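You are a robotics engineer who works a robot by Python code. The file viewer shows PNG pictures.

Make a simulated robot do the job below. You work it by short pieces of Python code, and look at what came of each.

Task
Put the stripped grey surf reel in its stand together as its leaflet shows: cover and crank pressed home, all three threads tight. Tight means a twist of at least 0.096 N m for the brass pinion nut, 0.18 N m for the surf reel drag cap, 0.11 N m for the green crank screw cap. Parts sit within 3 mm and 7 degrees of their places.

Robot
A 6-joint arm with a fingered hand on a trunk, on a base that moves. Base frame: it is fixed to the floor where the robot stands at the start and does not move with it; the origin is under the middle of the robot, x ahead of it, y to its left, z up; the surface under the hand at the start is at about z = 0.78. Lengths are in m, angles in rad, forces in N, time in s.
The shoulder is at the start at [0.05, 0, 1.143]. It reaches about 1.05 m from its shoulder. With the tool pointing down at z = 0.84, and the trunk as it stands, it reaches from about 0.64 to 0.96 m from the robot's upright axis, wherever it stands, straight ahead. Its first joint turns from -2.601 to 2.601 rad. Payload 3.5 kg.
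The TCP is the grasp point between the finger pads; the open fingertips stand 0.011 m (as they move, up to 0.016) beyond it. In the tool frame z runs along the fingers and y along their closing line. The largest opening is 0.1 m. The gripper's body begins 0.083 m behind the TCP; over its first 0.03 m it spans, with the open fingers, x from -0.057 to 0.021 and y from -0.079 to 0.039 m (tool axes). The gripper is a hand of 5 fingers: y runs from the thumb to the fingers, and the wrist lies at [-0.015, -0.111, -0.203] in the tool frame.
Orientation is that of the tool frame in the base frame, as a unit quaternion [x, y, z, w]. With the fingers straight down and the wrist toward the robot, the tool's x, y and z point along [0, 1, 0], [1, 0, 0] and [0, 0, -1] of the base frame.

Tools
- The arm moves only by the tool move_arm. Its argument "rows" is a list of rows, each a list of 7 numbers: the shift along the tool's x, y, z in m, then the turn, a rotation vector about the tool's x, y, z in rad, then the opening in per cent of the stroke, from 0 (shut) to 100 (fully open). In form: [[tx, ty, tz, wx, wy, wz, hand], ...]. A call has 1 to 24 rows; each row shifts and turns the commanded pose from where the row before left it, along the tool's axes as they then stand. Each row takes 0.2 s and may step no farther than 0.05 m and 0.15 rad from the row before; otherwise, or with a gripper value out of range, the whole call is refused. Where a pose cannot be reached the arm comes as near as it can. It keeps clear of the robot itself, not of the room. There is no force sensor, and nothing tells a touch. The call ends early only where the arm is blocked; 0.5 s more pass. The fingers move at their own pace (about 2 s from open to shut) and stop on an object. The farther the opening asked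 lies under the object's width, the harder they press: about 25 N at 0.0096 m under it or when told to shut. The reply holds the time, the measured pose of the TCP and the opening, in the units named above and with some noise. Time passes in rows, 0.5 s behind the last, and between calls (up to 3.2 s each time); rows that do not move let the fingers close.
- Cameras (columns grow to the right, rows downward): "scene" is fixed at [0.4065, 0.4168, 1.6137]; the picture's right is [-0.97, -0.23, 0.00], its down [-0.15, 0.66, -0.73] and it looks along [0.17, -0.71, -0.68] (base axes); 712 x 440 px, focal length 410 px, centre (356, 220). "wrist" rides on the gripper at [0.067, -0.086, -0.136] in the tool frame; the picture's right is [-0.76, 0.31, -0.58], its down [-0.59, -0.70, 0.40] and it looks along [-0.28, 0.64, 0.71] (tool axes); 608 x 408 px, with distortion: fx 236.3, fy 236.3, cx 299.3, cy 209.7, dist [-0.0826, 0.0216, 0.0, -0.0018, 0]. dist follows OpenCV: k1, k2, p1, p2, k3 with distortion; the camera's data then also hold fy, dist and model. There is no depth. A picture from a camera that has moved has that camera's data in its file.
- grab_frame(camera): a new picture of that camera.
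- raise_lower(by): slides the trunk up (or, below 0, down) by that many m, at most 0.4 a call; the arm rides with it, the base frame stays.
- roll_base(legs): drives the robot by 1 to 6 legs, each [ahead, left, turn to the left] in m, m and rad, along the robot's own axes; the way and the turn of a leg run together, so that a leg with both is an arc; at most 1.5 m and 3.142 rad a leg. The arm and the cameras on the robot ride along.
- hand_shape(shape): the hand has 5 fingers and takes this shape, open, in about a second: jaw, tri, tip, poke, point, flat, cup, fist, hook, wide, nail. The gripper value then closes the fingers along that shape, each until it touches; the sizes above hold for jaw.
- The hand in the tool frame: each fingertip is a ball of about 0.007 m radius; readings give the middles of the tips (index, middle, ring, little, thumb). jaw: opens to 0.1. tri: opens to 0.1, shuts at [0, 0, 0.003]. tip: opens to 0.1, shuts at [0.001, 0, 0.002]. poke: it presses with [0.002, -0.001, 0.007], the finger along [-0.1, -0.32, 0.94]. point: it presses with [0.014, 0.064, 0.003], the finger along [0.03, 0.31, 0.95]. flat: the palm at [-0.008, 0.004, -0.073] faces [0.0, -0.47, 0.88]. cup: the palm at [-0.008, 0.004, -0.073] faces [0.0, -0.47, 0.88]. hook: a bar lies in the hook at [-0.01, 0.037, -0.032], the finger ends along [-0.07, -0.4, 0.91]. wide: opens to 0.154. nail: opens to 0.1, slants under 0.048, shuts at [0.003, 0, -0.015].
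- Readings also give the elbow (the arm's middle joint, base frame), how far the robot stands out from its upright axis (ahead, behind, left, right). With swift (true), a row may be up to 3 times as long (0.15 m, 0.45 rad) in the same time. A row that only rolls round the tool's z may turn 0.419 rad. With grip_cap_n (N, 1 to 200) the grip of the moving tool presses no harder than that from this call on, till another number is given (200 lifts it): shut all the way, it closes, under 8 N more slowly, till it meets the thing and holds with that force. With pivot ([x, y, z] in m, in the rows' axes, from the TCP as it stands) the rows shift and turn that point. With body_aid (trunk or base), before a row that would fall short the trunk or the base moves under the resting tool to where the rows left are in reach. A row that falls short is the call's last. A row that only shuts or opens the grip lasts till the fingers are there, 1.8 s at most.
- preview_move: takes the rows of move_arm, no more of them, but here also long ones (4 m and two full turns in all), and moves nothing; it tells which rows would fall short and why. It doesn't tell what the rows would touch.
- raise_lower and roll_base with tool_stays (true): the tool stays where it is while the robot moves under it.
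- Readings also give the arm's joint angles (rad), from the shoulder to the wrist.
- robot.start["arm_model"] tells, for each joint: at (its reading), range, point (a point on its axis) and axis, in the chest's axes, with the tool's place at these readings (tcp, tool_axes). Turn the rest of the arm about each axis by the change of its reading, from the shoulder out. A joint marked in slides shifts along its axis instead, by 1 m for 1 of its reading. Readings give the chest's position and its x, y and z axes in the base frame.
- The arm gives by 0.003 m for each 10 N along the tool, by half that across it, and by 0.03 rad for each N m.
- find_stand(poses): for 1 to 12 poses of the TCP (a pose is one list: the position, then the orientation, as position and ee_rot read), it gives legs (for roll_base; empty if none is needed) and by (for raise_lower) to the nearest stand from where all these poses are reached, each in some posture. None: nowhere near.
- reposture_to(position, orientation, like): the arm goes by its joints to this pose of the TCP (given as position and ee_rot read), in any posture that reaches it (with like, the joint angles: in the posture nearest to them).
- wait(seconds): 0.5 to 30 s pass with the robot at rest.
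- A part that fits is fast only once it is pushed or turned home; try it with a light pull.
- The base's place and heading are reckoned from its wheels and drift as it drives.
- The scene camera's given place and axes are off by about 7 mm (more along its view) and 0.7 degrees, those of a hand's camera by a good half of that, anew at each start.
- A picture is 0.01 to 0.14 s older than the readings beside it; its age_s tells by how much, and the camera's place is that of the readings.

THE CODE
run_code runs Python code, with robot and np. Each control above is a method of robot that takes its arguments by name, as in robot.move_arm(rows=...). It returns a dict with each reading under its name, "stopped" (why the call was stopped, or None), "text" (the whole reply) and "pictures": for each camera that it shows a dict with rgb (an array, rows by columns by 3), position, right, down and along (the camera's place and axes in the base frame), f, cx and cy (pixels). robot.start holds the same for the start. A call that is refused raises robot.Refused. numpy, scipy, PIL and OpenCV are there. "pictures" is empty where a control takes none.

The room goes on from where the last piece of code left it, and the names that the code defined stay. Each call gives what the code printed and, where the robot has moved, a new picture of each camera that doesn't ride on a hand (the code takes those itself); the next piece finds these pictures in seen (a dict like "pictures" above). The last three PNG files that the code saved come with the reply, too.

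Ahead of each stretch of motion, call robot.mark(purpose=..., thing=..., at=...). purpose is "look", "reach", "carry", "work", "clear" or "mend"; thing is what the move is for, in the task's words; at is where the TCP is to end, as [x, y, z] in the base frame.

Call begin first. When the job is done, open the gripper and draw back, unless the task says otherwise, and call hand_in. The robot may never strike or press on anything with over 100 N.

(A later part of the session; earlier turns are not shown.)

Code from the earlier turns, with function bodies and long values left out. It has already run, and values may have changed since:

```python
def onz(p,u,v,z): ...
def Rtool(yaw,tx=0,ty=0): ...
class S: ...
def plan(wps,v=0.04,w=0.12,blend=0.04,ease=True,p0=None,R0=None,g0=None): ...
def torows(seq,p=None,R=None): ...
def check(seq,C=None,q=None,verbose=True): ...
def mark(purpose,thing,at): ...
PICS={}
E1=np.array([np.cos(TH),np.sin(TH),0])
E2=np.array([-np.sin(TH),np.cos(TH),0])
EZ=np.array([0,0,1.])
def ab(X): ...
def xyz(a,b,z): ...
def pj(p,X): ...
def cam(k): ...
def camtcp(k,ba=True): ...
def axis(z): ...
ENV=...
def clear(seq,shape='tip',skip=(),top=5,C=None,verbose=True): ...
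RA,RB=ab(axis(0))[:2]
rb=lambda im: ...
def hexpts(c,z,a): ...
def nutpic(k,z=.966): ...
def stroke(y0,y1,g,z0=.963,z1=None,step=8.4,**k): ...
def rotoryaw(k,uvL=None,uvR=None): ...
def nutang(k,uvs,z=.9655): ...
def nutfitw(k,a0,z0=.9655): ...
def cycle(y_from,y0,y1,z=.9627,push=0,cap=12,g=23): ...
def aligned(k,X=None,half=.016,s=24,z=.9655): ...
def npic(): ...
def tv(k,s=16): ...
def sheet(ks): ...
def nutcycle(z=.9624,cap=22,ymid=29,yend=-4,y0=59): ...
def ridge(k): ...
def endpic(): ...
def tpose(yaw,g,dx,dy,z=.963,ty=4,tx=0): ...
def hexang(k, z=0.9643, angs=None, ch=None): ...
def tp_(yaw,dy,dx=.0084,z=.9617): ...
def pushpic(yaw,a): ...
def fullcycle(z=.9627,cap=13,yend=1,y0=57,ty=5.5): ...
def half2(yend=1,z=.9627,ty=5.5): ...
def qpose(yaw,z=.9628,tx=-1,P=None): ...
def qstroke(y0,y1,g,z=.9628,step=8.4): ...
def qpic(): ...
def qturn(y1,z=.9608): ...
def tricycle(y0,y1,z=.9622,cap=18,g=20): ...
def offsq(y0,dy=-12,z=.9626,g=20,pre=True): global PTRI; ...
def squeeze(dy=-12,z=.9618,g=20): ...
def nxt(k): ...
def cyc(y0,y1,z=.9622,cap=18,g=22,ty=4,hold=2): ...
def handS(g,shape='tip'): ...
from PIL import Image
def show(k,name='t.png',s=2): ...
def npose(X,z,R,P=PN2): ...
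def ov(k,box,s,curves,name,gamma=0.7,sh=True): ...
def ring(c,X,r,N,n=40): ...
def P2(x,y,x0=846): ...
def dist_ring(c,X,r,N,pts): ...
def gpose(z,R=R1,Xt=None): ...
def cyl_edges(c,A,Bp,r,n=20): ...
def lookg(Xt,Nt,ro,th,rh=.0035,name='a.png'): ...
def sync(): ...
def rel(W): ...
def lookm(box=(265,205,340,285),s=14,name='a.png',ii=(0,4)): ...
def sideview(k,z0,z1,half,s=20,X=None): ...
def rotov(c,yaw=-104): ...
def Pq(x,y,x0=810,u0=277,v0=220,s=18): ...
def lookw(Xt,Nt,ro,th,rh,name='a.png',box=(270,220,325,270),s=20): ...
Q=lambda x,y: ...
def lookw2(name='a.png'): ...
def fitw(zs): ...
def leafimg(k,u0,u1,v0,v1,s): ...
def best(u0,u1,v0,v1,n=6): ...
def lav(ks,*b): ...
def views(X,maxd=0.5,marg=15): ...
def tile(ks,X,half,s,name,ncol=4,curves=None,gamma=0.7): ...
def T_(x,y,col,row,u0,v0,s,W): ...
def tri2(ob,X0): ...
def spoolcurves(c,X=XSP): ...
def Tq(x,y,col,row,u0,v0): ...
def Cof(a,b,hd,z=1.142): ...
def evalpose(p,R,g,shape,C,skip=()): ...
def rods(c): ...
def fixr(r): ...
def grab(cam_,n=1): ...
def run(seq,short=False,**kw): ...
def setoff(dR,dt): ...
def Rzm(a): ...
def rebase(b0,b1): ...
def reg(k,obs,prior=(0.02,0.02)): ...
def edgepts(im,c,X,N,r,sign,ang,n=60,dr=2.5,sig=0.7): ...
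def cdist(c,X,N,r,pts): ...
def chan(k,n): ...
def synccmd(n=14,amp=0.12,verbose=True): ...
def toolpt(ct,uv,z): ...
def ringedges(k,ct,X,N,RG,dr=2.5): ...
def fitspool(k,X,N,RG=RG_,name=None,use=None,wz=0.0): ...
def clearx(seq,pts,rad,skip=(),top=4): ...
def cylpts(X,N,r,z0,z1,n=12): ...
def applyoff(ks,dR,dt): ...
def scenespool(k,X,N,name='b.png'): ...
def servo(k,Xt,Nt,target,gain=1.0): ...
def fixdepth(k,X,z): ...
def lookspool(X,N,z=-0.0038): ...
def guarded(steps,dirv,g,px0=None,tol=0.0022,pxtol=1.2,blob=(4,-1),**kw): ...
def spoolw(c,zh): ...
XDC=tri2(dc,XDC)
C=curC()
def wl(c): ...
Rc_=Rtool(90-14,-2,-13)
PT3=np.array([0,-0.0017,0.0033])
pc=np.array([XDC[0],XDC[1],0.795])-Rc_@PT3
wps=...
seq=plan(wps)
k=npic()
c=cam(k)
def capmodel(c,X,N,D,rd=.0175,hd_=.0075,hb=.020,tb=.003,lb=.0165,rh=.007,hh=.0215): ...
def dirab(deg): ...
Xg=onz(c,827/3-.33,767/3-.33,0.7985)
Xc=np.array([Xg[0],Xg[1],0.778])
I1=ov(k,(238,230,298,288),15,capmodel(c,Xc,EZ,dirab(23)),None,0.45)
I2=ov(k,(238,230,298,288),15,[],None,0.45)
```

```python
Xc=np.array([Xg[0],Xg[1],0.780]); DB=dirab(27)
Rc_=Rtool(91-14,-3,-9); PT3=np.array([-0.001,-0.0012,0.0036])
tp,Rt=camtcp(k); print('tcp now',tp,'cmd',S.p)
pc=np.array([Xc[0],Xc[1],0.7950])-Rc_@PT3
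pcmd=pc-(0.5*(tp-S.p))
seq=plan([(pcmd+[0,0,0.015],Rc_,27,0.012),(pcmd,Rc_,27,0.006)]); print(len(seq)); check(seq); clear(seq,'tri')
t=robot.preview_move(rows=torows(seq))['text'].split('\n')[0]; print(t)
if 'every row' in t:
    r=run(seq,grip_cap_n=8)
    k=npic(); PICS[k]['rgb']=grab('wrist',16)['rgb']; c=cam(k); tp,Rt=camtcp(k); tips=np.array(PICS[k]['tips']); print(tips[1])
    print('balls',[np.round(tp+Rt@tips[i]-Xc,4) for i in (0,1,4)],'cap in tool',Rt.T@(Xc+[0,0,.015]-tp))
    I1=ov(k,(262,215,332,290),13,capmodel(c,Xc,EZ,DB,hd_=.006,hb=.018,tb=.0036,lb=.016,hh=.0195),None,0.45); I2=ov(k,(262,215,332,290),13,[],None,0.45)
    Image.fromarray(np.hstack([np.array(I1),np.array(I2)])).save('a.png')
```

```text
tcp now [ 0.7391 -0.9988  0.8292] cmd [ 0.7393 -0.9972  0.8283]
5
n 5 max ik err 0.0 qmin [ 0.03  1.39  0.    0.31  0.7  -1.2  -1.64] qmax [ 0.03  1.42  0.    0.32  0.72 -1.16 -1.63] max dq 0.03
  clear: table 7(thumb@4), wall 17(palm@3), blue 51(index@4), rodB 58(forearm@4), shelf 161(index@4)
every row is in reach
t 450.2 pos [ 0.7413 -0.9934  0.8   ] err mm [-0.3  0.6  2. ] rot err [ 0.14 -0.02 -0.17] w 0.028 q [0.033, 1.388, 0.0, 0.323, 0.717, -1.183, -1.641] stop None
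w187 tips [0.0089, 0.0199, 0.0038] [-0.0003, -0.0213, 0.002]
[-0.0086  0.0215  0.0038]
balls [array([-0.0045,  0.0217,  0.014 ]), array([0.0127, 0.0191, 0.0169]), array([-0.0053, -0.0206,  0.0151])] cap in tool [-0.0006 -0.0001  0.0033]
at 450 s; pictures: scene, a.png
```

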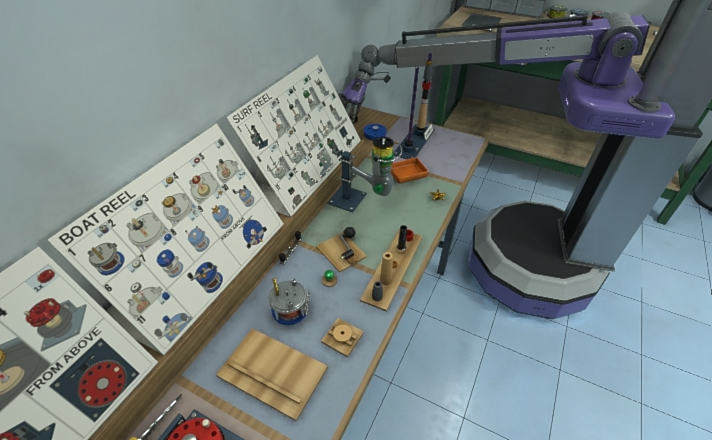

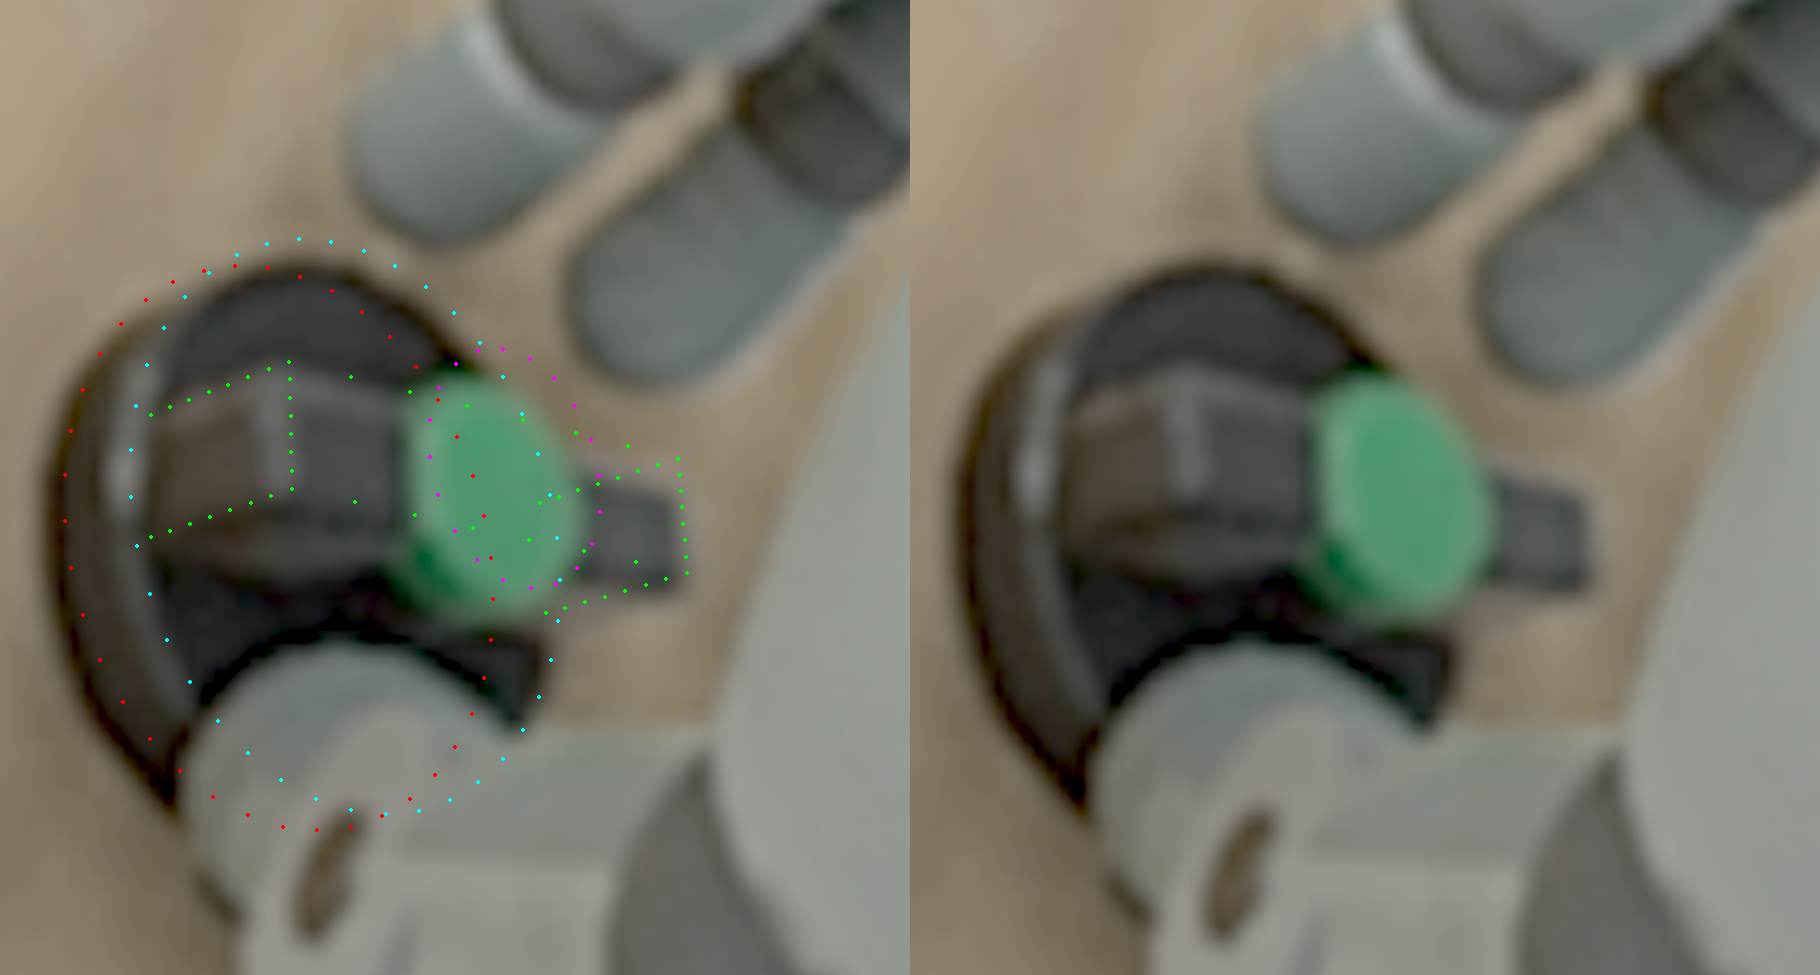

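```python
p1=S.p+[0,0,-0.0022]+Rc_@np.array([0.0003,-0.0004,0])
r=run([(p1,Rc_,27),(p1,Rc_,27),(p1,Rc_,0),(p1,Rc_,0),(p1,Rc_,0)],grip_cap_n=8)
k=npic(); PICS[k]['rgb']=grab('wrist',16)['rgb']; c=cam(k); tp,Rt=camtcp(k); tips=np.array(PICS[k]['tips']); print(tips[1])
print('balls',[np.round(tp+Rt@tips[i]-Xc,4) for i in (0,1,4)],'cap in tool',Rt.T@(Xc+[0,0,.015]-tp))
CM=dict(hd_=.006,hb=.018,tb=.0036,lb=.016,hh=.0195)
I1=ov(k,(262,215,332,290),13,capmodel(c,Xc,EZ,dirab(1),**CM),None,0.45); I2=ov(k,(262,215,332,290),13,[],None,0.45)
Image.fromarray(np.hstack([np.array(I1),np.array(I2)])).save('a.png')
```

```text
t 451.9 pos [ 0.7417 -0.9946  0.7991] err mm [ 0.5 -0.3  3.4] rot err [-0.09  0.01 -0.19] w 0.0167 q [0.033, 1.388, 0.0, 0.321, 0.714, -1.182, -1.641] stop None
w188 tips [0.0084, 0.019, 0.0039] [-0.0022, -0.016, 0.0027]
[-0.0088  0.0186  0.0053]
balls [array([-0.0053,  0.0216,  0.0158]), array([0.0113, 0.0172, 0.0172]), array([-0.0032, -0.0149,  0.0169])] cap in tool [-0.0016 -0.0009  0.0053]
at 452 s; pictures: scene, a.png
```

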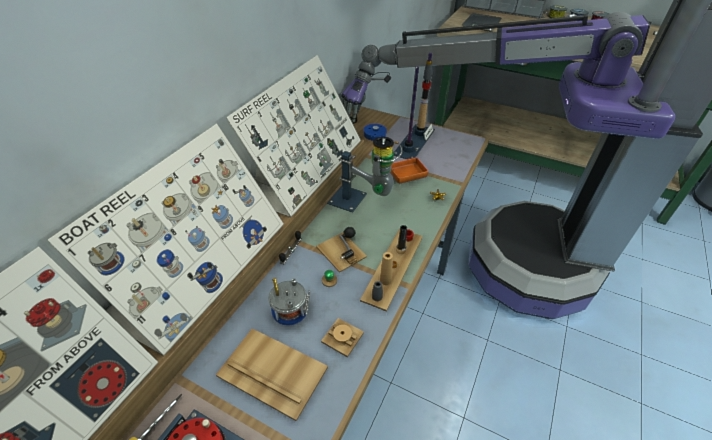

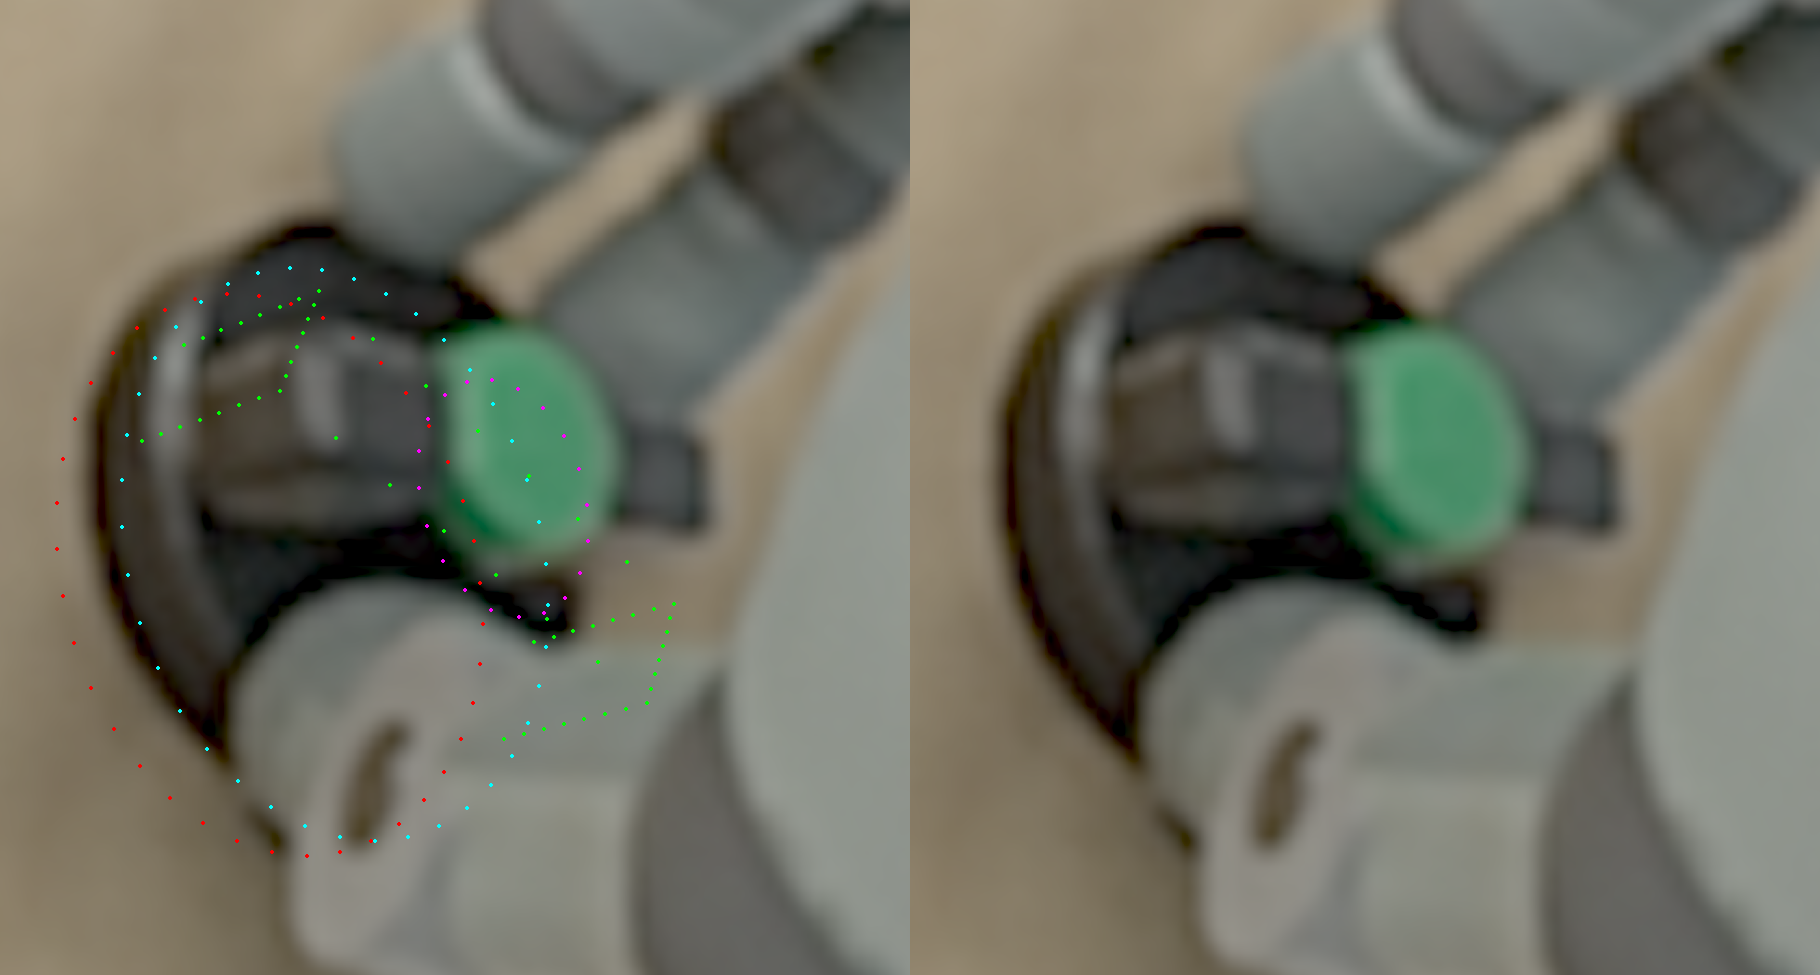

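```python
mark('carry','surf reel drag cap',axis(1.035))
p0=S.p.copy()
r=run([(p0+[0,0,dz]-0.15*dz*E1,Rc_,0) for dz in (0.004,0.008,0.013)],grip_cap_n=8)
kprev=k
k=npic(); PICS[k]['rgb']=grab('wrist',16)['rgb']; c=cam(k); tp,Rt=camtcp(k); tips=np.array(PICS[k]['tips']); print(tips[1])
I1=ov(kprev,(262,215,332,290),13,[],None,0.45); I2=ov(k,(262,215,332,290),13,[],None,0.45)
Image.fromarray(np.hstack([np.array(I1),np.array(I2)])).save('a.png')
```

```text
t 452.9 pos [ 0.7391 -0.9941  0.8095] err mm [-0.2 -0.2  0.8] rot err [ 0.14 -0.02 -0.17] w 0.0133 q [0.033, 1.4, 0.0, 0.318, 0.714, -1.192, -1.634] stop None
w189 tips [0.0078, 0.0109, 0.0029] [0.0012, -0.0029, 0.0]
[-0.0093  0.0106  0.0023]
at 453 s; pictures: scene, a.png
```

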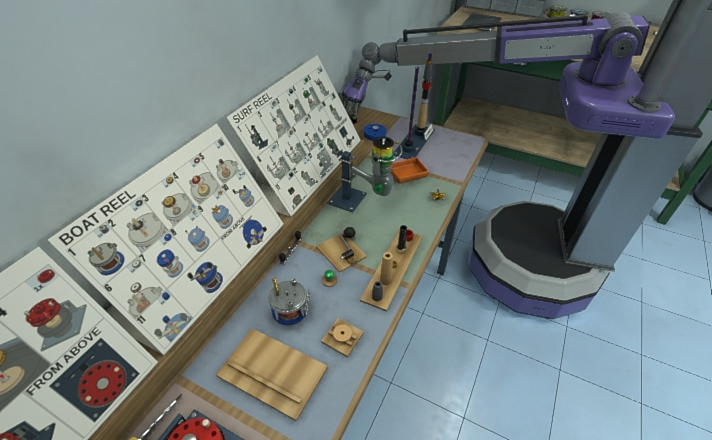

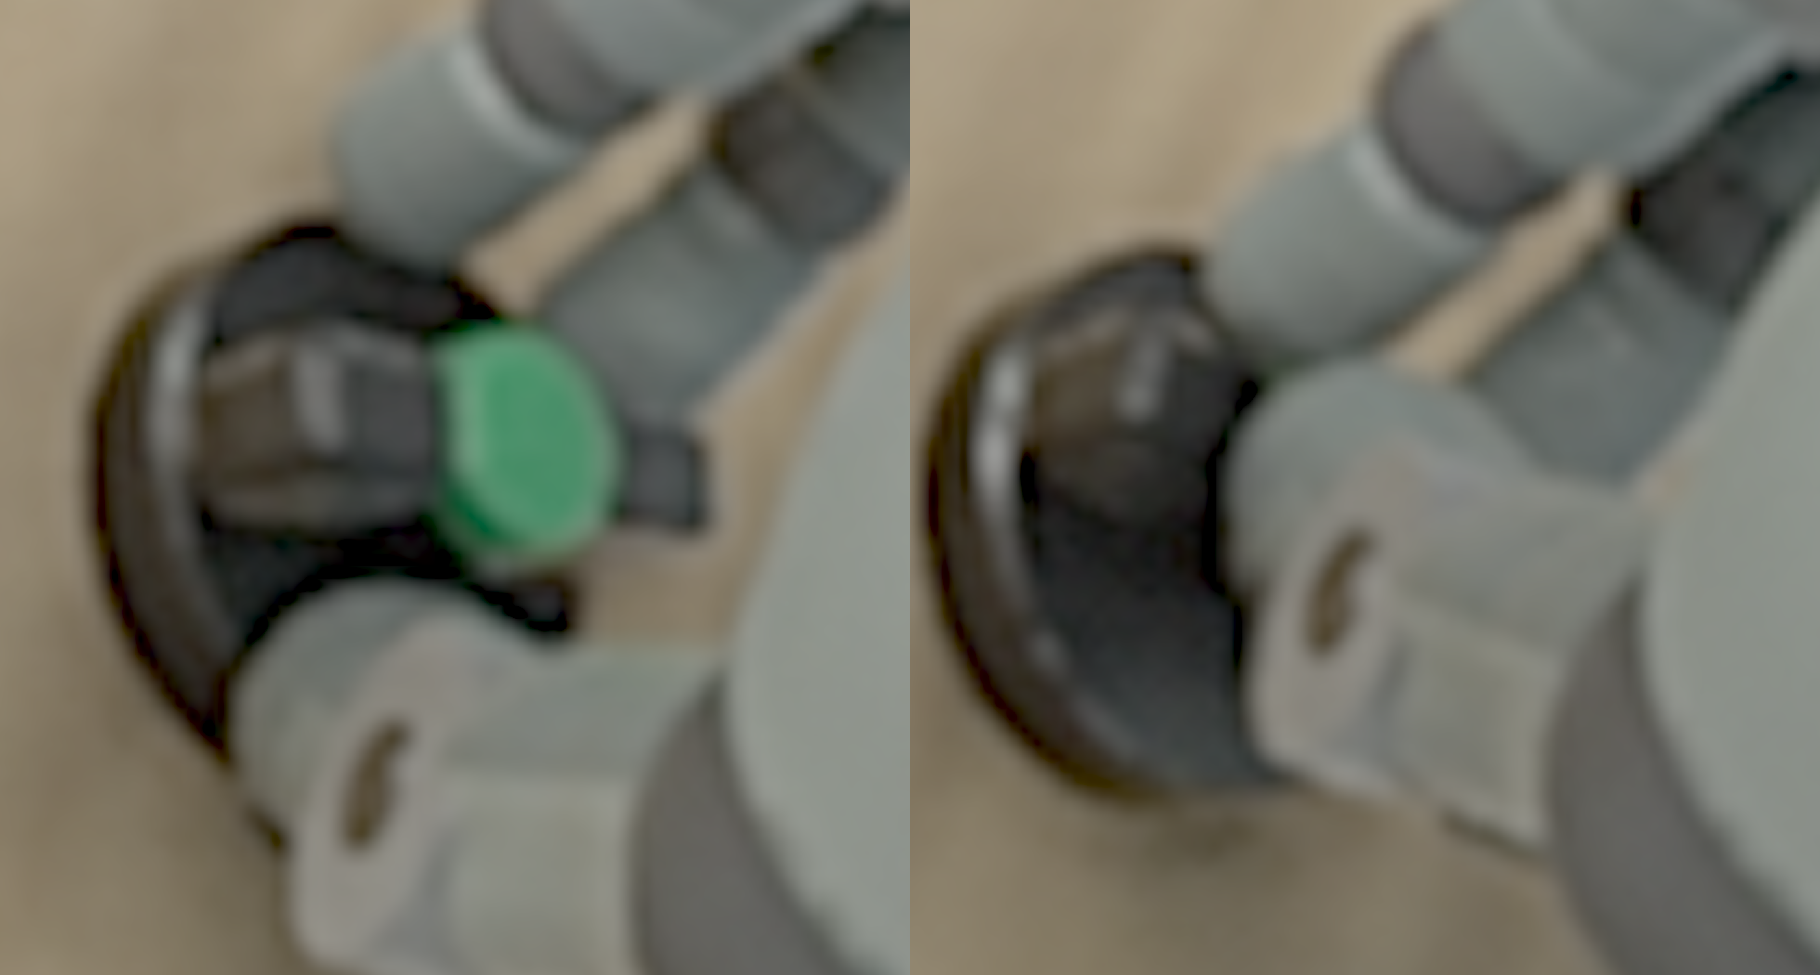

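```python
mark('mend','surf reel drag cap',pc)
r=run([(S.p,Rc_,19),(S.p,Rc_,19)],grip_cap_n=8)
k=npic(); PICS[k]['rgb']=grab('wrist',16)['rgb']; c=cam(k); tp,Rt=camtcp(k); tips=np.array(PICS[k]['tips']); print(tips[1],tp)
CM=dict(hd_=.0075,hb=.018,tb=.0036,lb=.016,hh=.0195)
def greenblob(k,uv,r=9):
    g=chan(k,'gr'); u0,v0=int(uv[0]),int(uv[1]); sub=g[v0-r-6:v0+r+7,u0-r-6:u0+r+7]; m=np.clip(sub-0.5*sub.max(),0,None)>0
    yy,xx=np.nonzero(m); return np.array([xx.mean()+u0-r-6,yy.mean()+v0-r-6])
gb=greenblob(k,pj(c,Xc+[0,0.003,0.019])[0]); Xg=onz(c,*gb,0.7988); print(gb,Xg); Xc=np.array([Xg[0],Xg[1],0.780])
I1=ov(k,(262,215,332,290),13,capmodel(c,Xc,EZ,dirab(3),**CM),None,0.45); I2=ov(k,(262,215,332,290),13,[],None,0.45)
Image.fromarray(np.hstack([np.array(I1),np.array(I2)])).save('a.png')
```

```text
t 454.1 pos [ 0.7392 -0.9941  0.8094] err mm [-0.1 -0.2  0.7] rot err [ 0.14 -0.02 -0.17] w 0.0174 q [0.033, 1.4, 0.0, 0.318, 0.714, -1.192, -1.634] stop None
w190 tips [0.0081, 0.0165, 0.0037] [-0.0002, -0.017, 0.003]
[-0.0091  0.0163  0.0047] [ 0.7406 -0.9932  0.8083]
[294.2292 251.3194] [ 0.7443 -0.9903  0.7988]
at 454 s; pictures: scene, a.png
```

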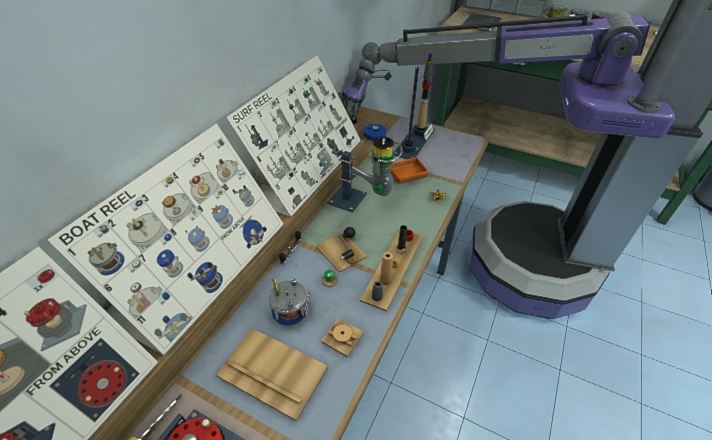

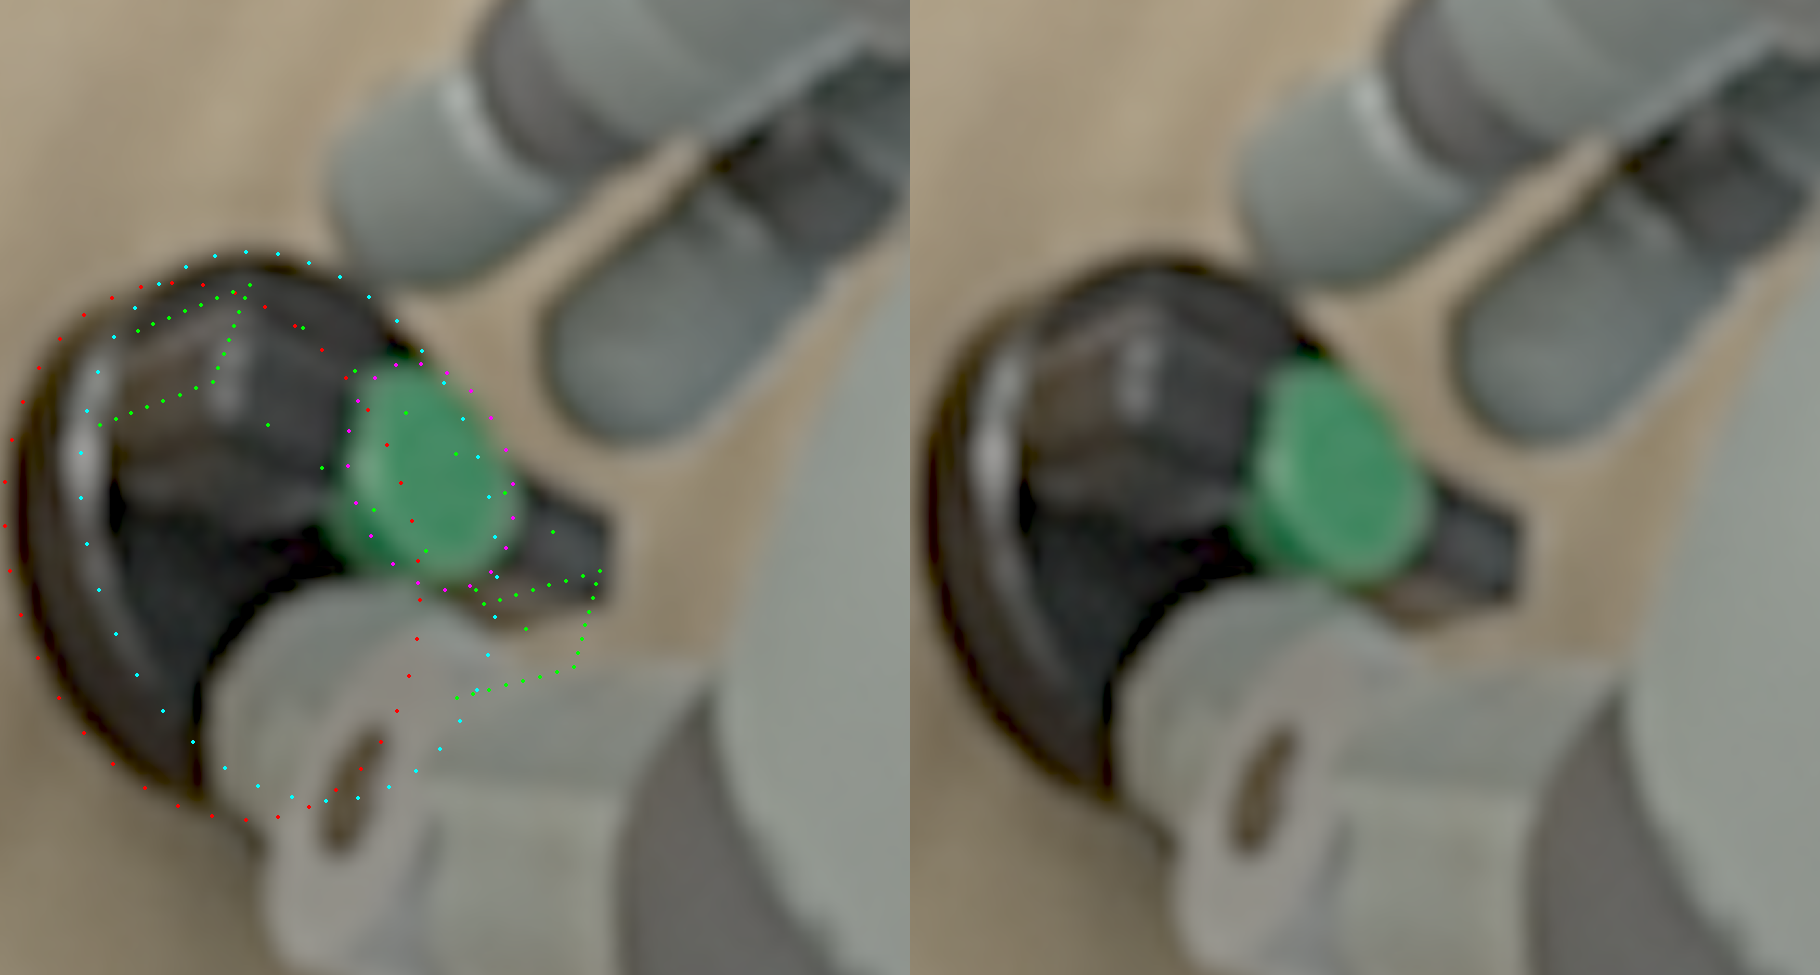

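```python
tpm=(tp+np.array(S.last['position']))/2
want=np.array([Xc[0],Xc[1],0.797])-Rc_@np.array([0.0,0.0013,0.0036]); print(want,tpm)
d=want-tp; d[2]=0.8003-S.last['position'][2]; print(d)
p0=S.p.copy()
r=run([(p0+d*np.array([a,a,b]),Rc_,19) for a,b in ((0.6,0.15),(1,0.5),(1,0.8),(1,1))],grip_cap_n=8)
k=npic(); PICS[k]['rgb']=grab('wrist',16)['rgb']; c=cam(k); tp,Rt=camtcp(k); tips=np.array(PICS[k]['tips']); print(tips[1],tp)
gb=greenblob(k,pj(c,Xc+[0,0.0,0.019])[0]); Xg=onz(c,*gb,0.7988); print(gb,Xg,'tool',Rt.T@(Xg-[0,0,.002]-tp))
I1=ov(k,(262,215,332,290),13,capmodel(c,Xc,EZ,dirab(13),**CM),None,0.45); I2=ov(k,(262,215,332,290),13,[],None,0.45)
Image.fromarray(np.hstack([np.array(I1),np.array(I2)])).save('a.png')
```

```text
[ 0.7434 -0.9916  0.8005] [ 0.7399 -0.9937  0.8089]
[ 0.0028  0.0016 -0.0091]
t 455.3 pos [ 0.7429 -0.9922  0.7999] err mm [0.8 0.  0.3] rot err [ 0.14 -0.02 -0.17] w 0.0176 q [0.03, 1.389, 0.0, 0.321, 0.717, -1.182, -1.639] stop None
w191 tips [0.0081, 0.0165, 0.0037] [-0.0002, -0.017, 0.003]
[-0.0091  0.0163  0.0047] [ 0.7427 -0.9917  0.7997]
[299.2229 248.9427] [ 0.7435 -0.9902  0.7988] tool [0.     0.0016 0.003 ]
at 455 s; pictures: scene, a.png
```

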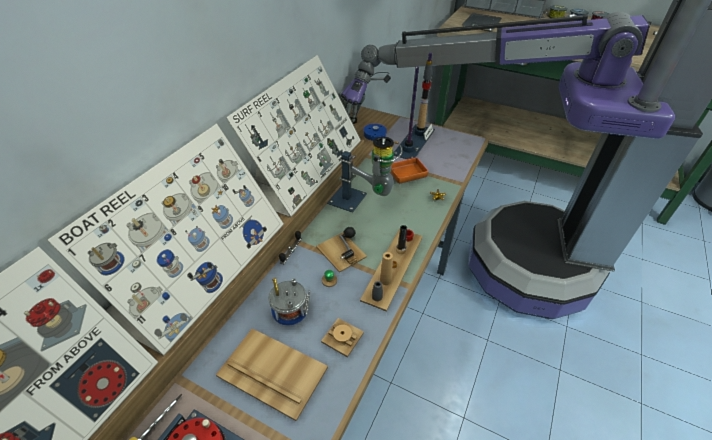

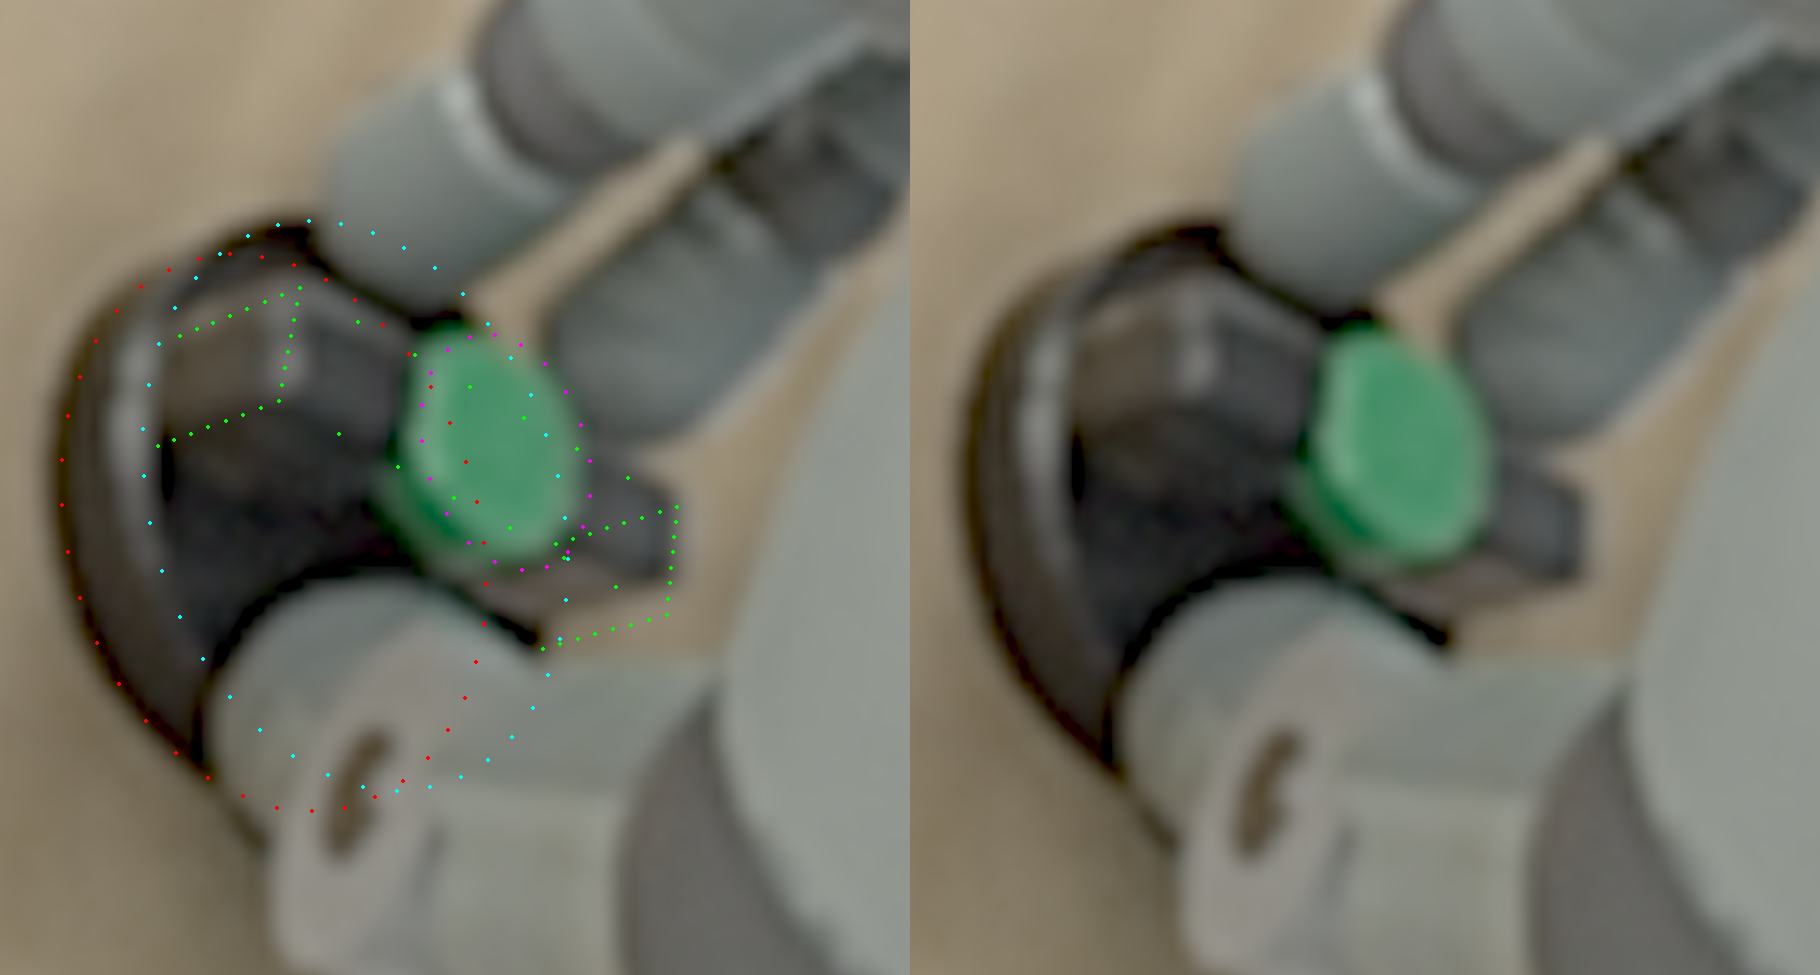

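```python
r=run([(S.p,Rc_,0),(S.p,Rc_,0),(S.p,Rc_,0)],grip_cap_n=8)
kprev=k
k=npic(); PICS[k]['rgb']=grab('wrist',16)['rgb']; c=cam(k); tp,Rt=camtcp(k); tips=np.array(PICS[k]['tips']); print(tips[1])
I1=ov(kprev,(262,215,332,290),13,[],None,0.45); I2=ov(k,(262,215,332,290),13,[],None,0.45)
Image.fromarray(np.hstack([np.array(I1),np.array(I2)])).save('a.png')
```

```text
t 456.5 pos [ 0.7428 -0.9925  0.8001] err mm [ 0.7 -0.3  0.5] rot err [-0.11  0.    0.04] w 0.0111 q [0.03, 1.389, 0.0, 0.323, 0.716, -1.183, -1.637] stop None
w192 tips [0.0081, 0.0119, 0.0023] [-0.0001, -0.0138, 0.0036]
[-0.0088  0.0131  0.0042]
at 457 s; pictures: scene, a.png
```

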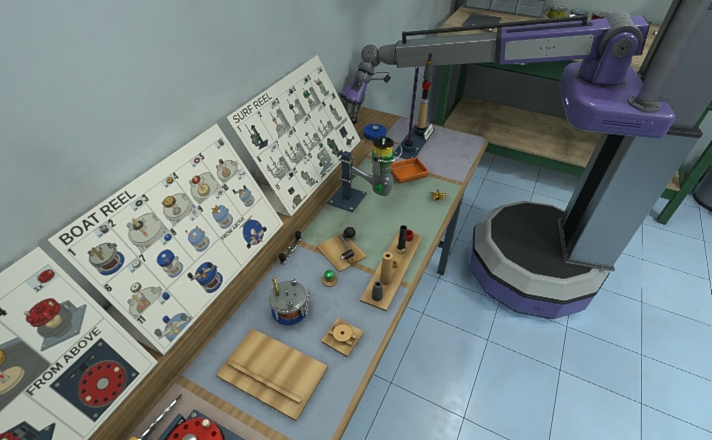

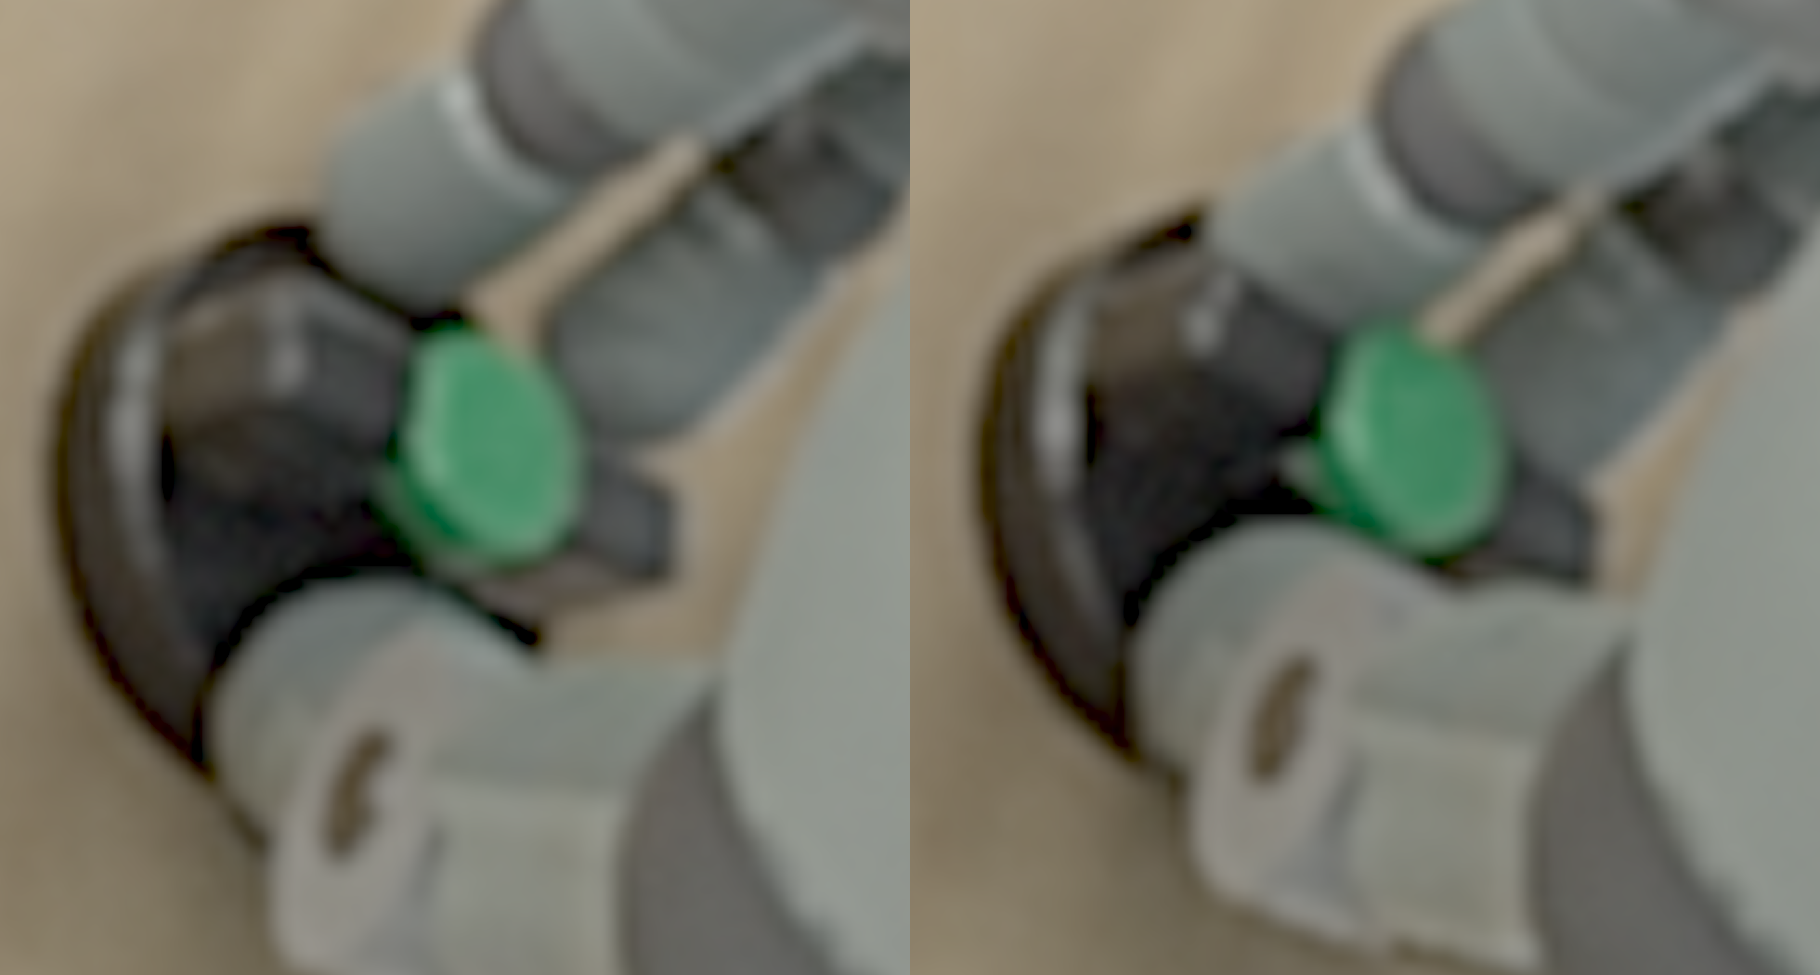

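```python
mark('carry','surf reel drag cap',axis(1.035))
p0=S.p.copy()
r=run([(p0+[0,0,dz]-0.25*max(dz-0.004,0)*E1,Rc_,0) for dz in (0.004,0.011,0.02,0.03)],grip_cap_n=8)
kprev=k
k=npic(); PICS[k]['rgb']=grab('wrist',16)['rgb']; c=cam(k); tp,Rt=camtcp(k); tips=np.array(PICS[k]['tips']); print(tips[1])
I1=ov(kprev,(262,215,332,290),13,[],None,0.45); I2=ov(k,(262,215,332,290),13,[],None,0.45)
Image.fromarray(np.hstack([np.array(I1),np.array(I2)])).save('a.png')
```

```text
t 457.9 pos [ 0.7365 -0.9918  0.8299] err mm [ 0.7 -1.1  0.3] rot err [ 0.02 -0.01 -0.18] w 0.0101 q [0.03, 1.424, 0.0, 0.311, 0.707, -1.208, -1.613] stop None
w193 tips [0.0071, 0.0114, 0.0033] [-0.0001, -0.0138, 0.0036]
[-0.0088  0.0131  0.0042]
at 458 s; pictures: scene, a.png
```

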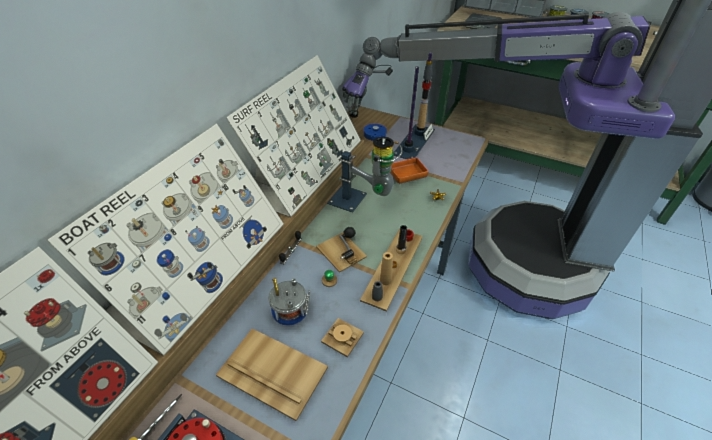

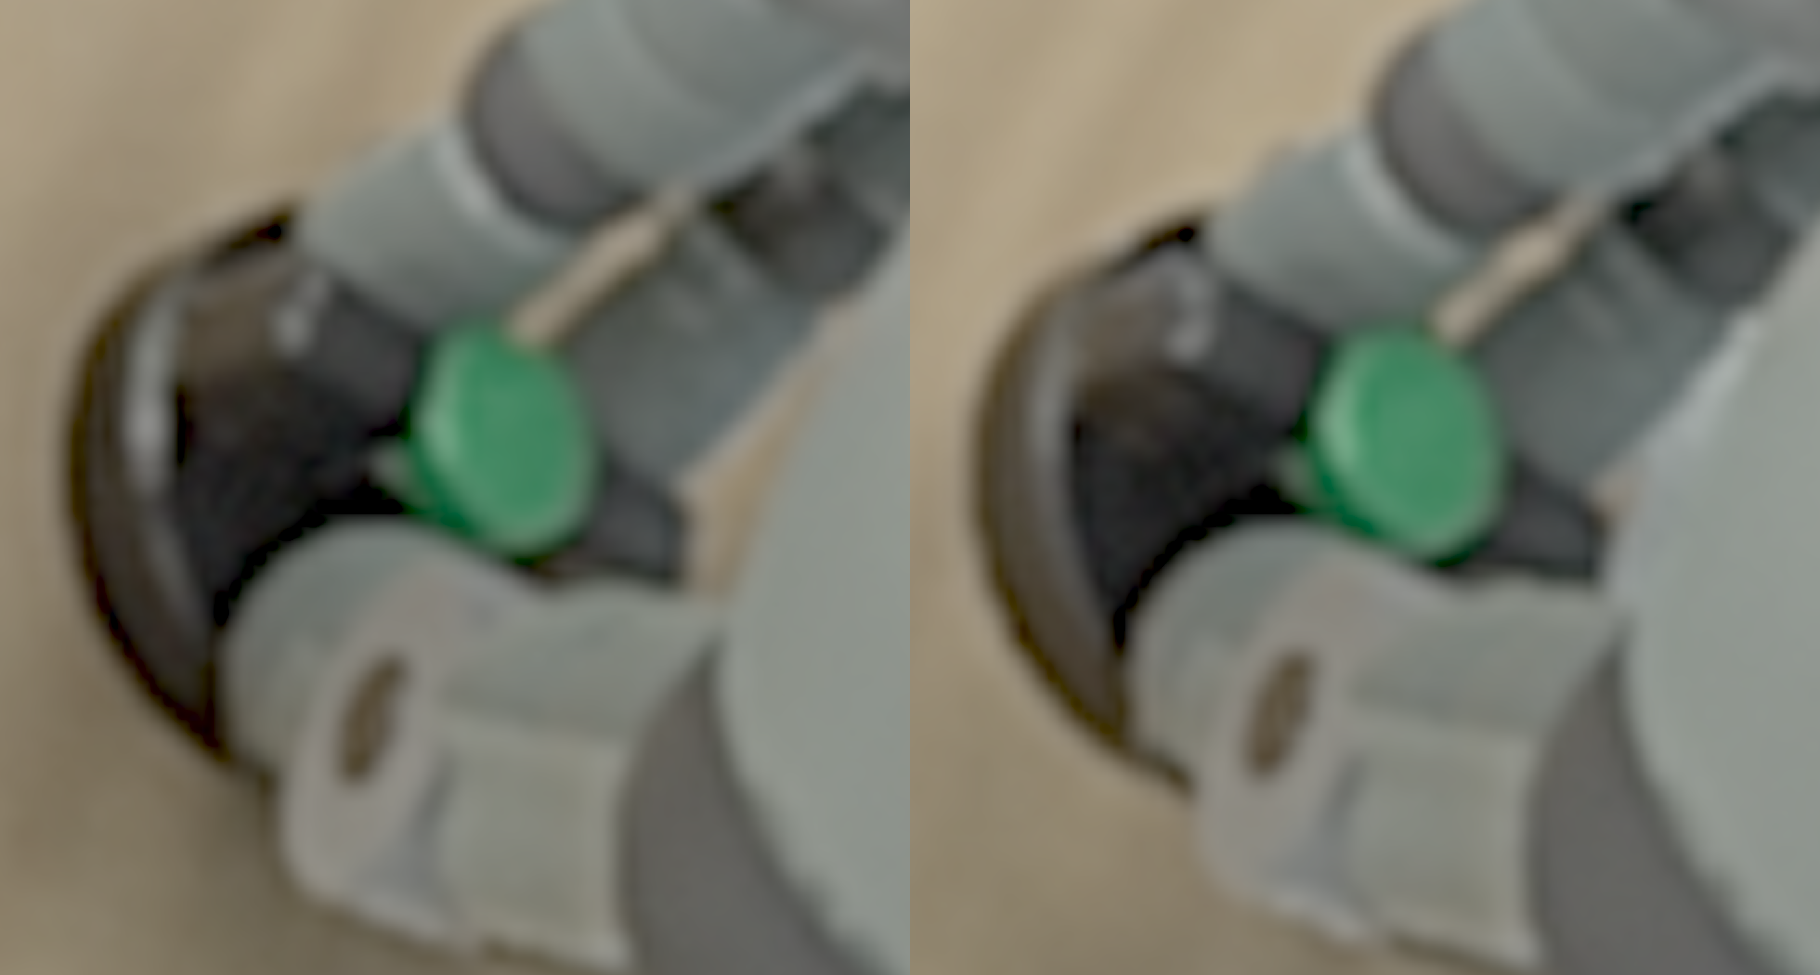

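```python
kcap=k
Xk=np.array([0.602,-0.335,0.80])
vs=views(Xk,0.45,30); print([(a,float(b)) for a,b,_,_ in vs][:40])
# pick views from different directions
sel=[]; 
for kk,d,u_,v_ in vs:
    dv=cam(kk)['position']-Xk; dv/=np.linalg.norm(dv)
    if all(dv@s_[1]<0.992 for s_ in sel): sel.append((kk,dv))
print([(s_[0],np.round(s_[1],2)) for s_ in sel])
tile([s_[0] for s_ in sel][:12],Xk,60,4,'a.png')
```

```text
[('w125', 0.322), ('w126', 0.322), ('w127', 0.322), ('w124', 0.329), ('w139', 0.331), ('w114', 0.332), ('w138', 0.339), ('w140', 0.343), ('w76', 0.344), ('w78', 0.344), ('w80', 0.344), ('w86', 0.344), ('w113', 0.344), ('w123', 0.344), ('w132', 0.344), ('w72', 0.345), ('w83', 0.345), ('w118', 0.345), ('w121', 0.345), ('w122', 0.345), ('w89', 0.346), ('w115', 0.346), ('w128', 0.346), ('w129', 0.346), ('w91', 0.347), ('w92', 0.347), ('w93', 0.347), ('w99', 0.347), ('w117', 0.347), ('w130', 0.347), ('w131', 0.347), ('w95', 0.348), ('w98', 0.348), ('w101', 0.348), ('w133', 0.348), ('w142', 0.349), ('w110', 0.35), ('w73', 0.351), ('w107', 0.351), ('w11', 0.352)]
[('w125', array([-0.29, -0.19,  0.94])), ('w123', array([-0.4 , -0.26,  0.88])), ('w26', array([-0.39, -0.41,  0.82])), ('w46', array([-0.07,  0.95,  0.32]))]
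at 458 s; pictures: a.png
```

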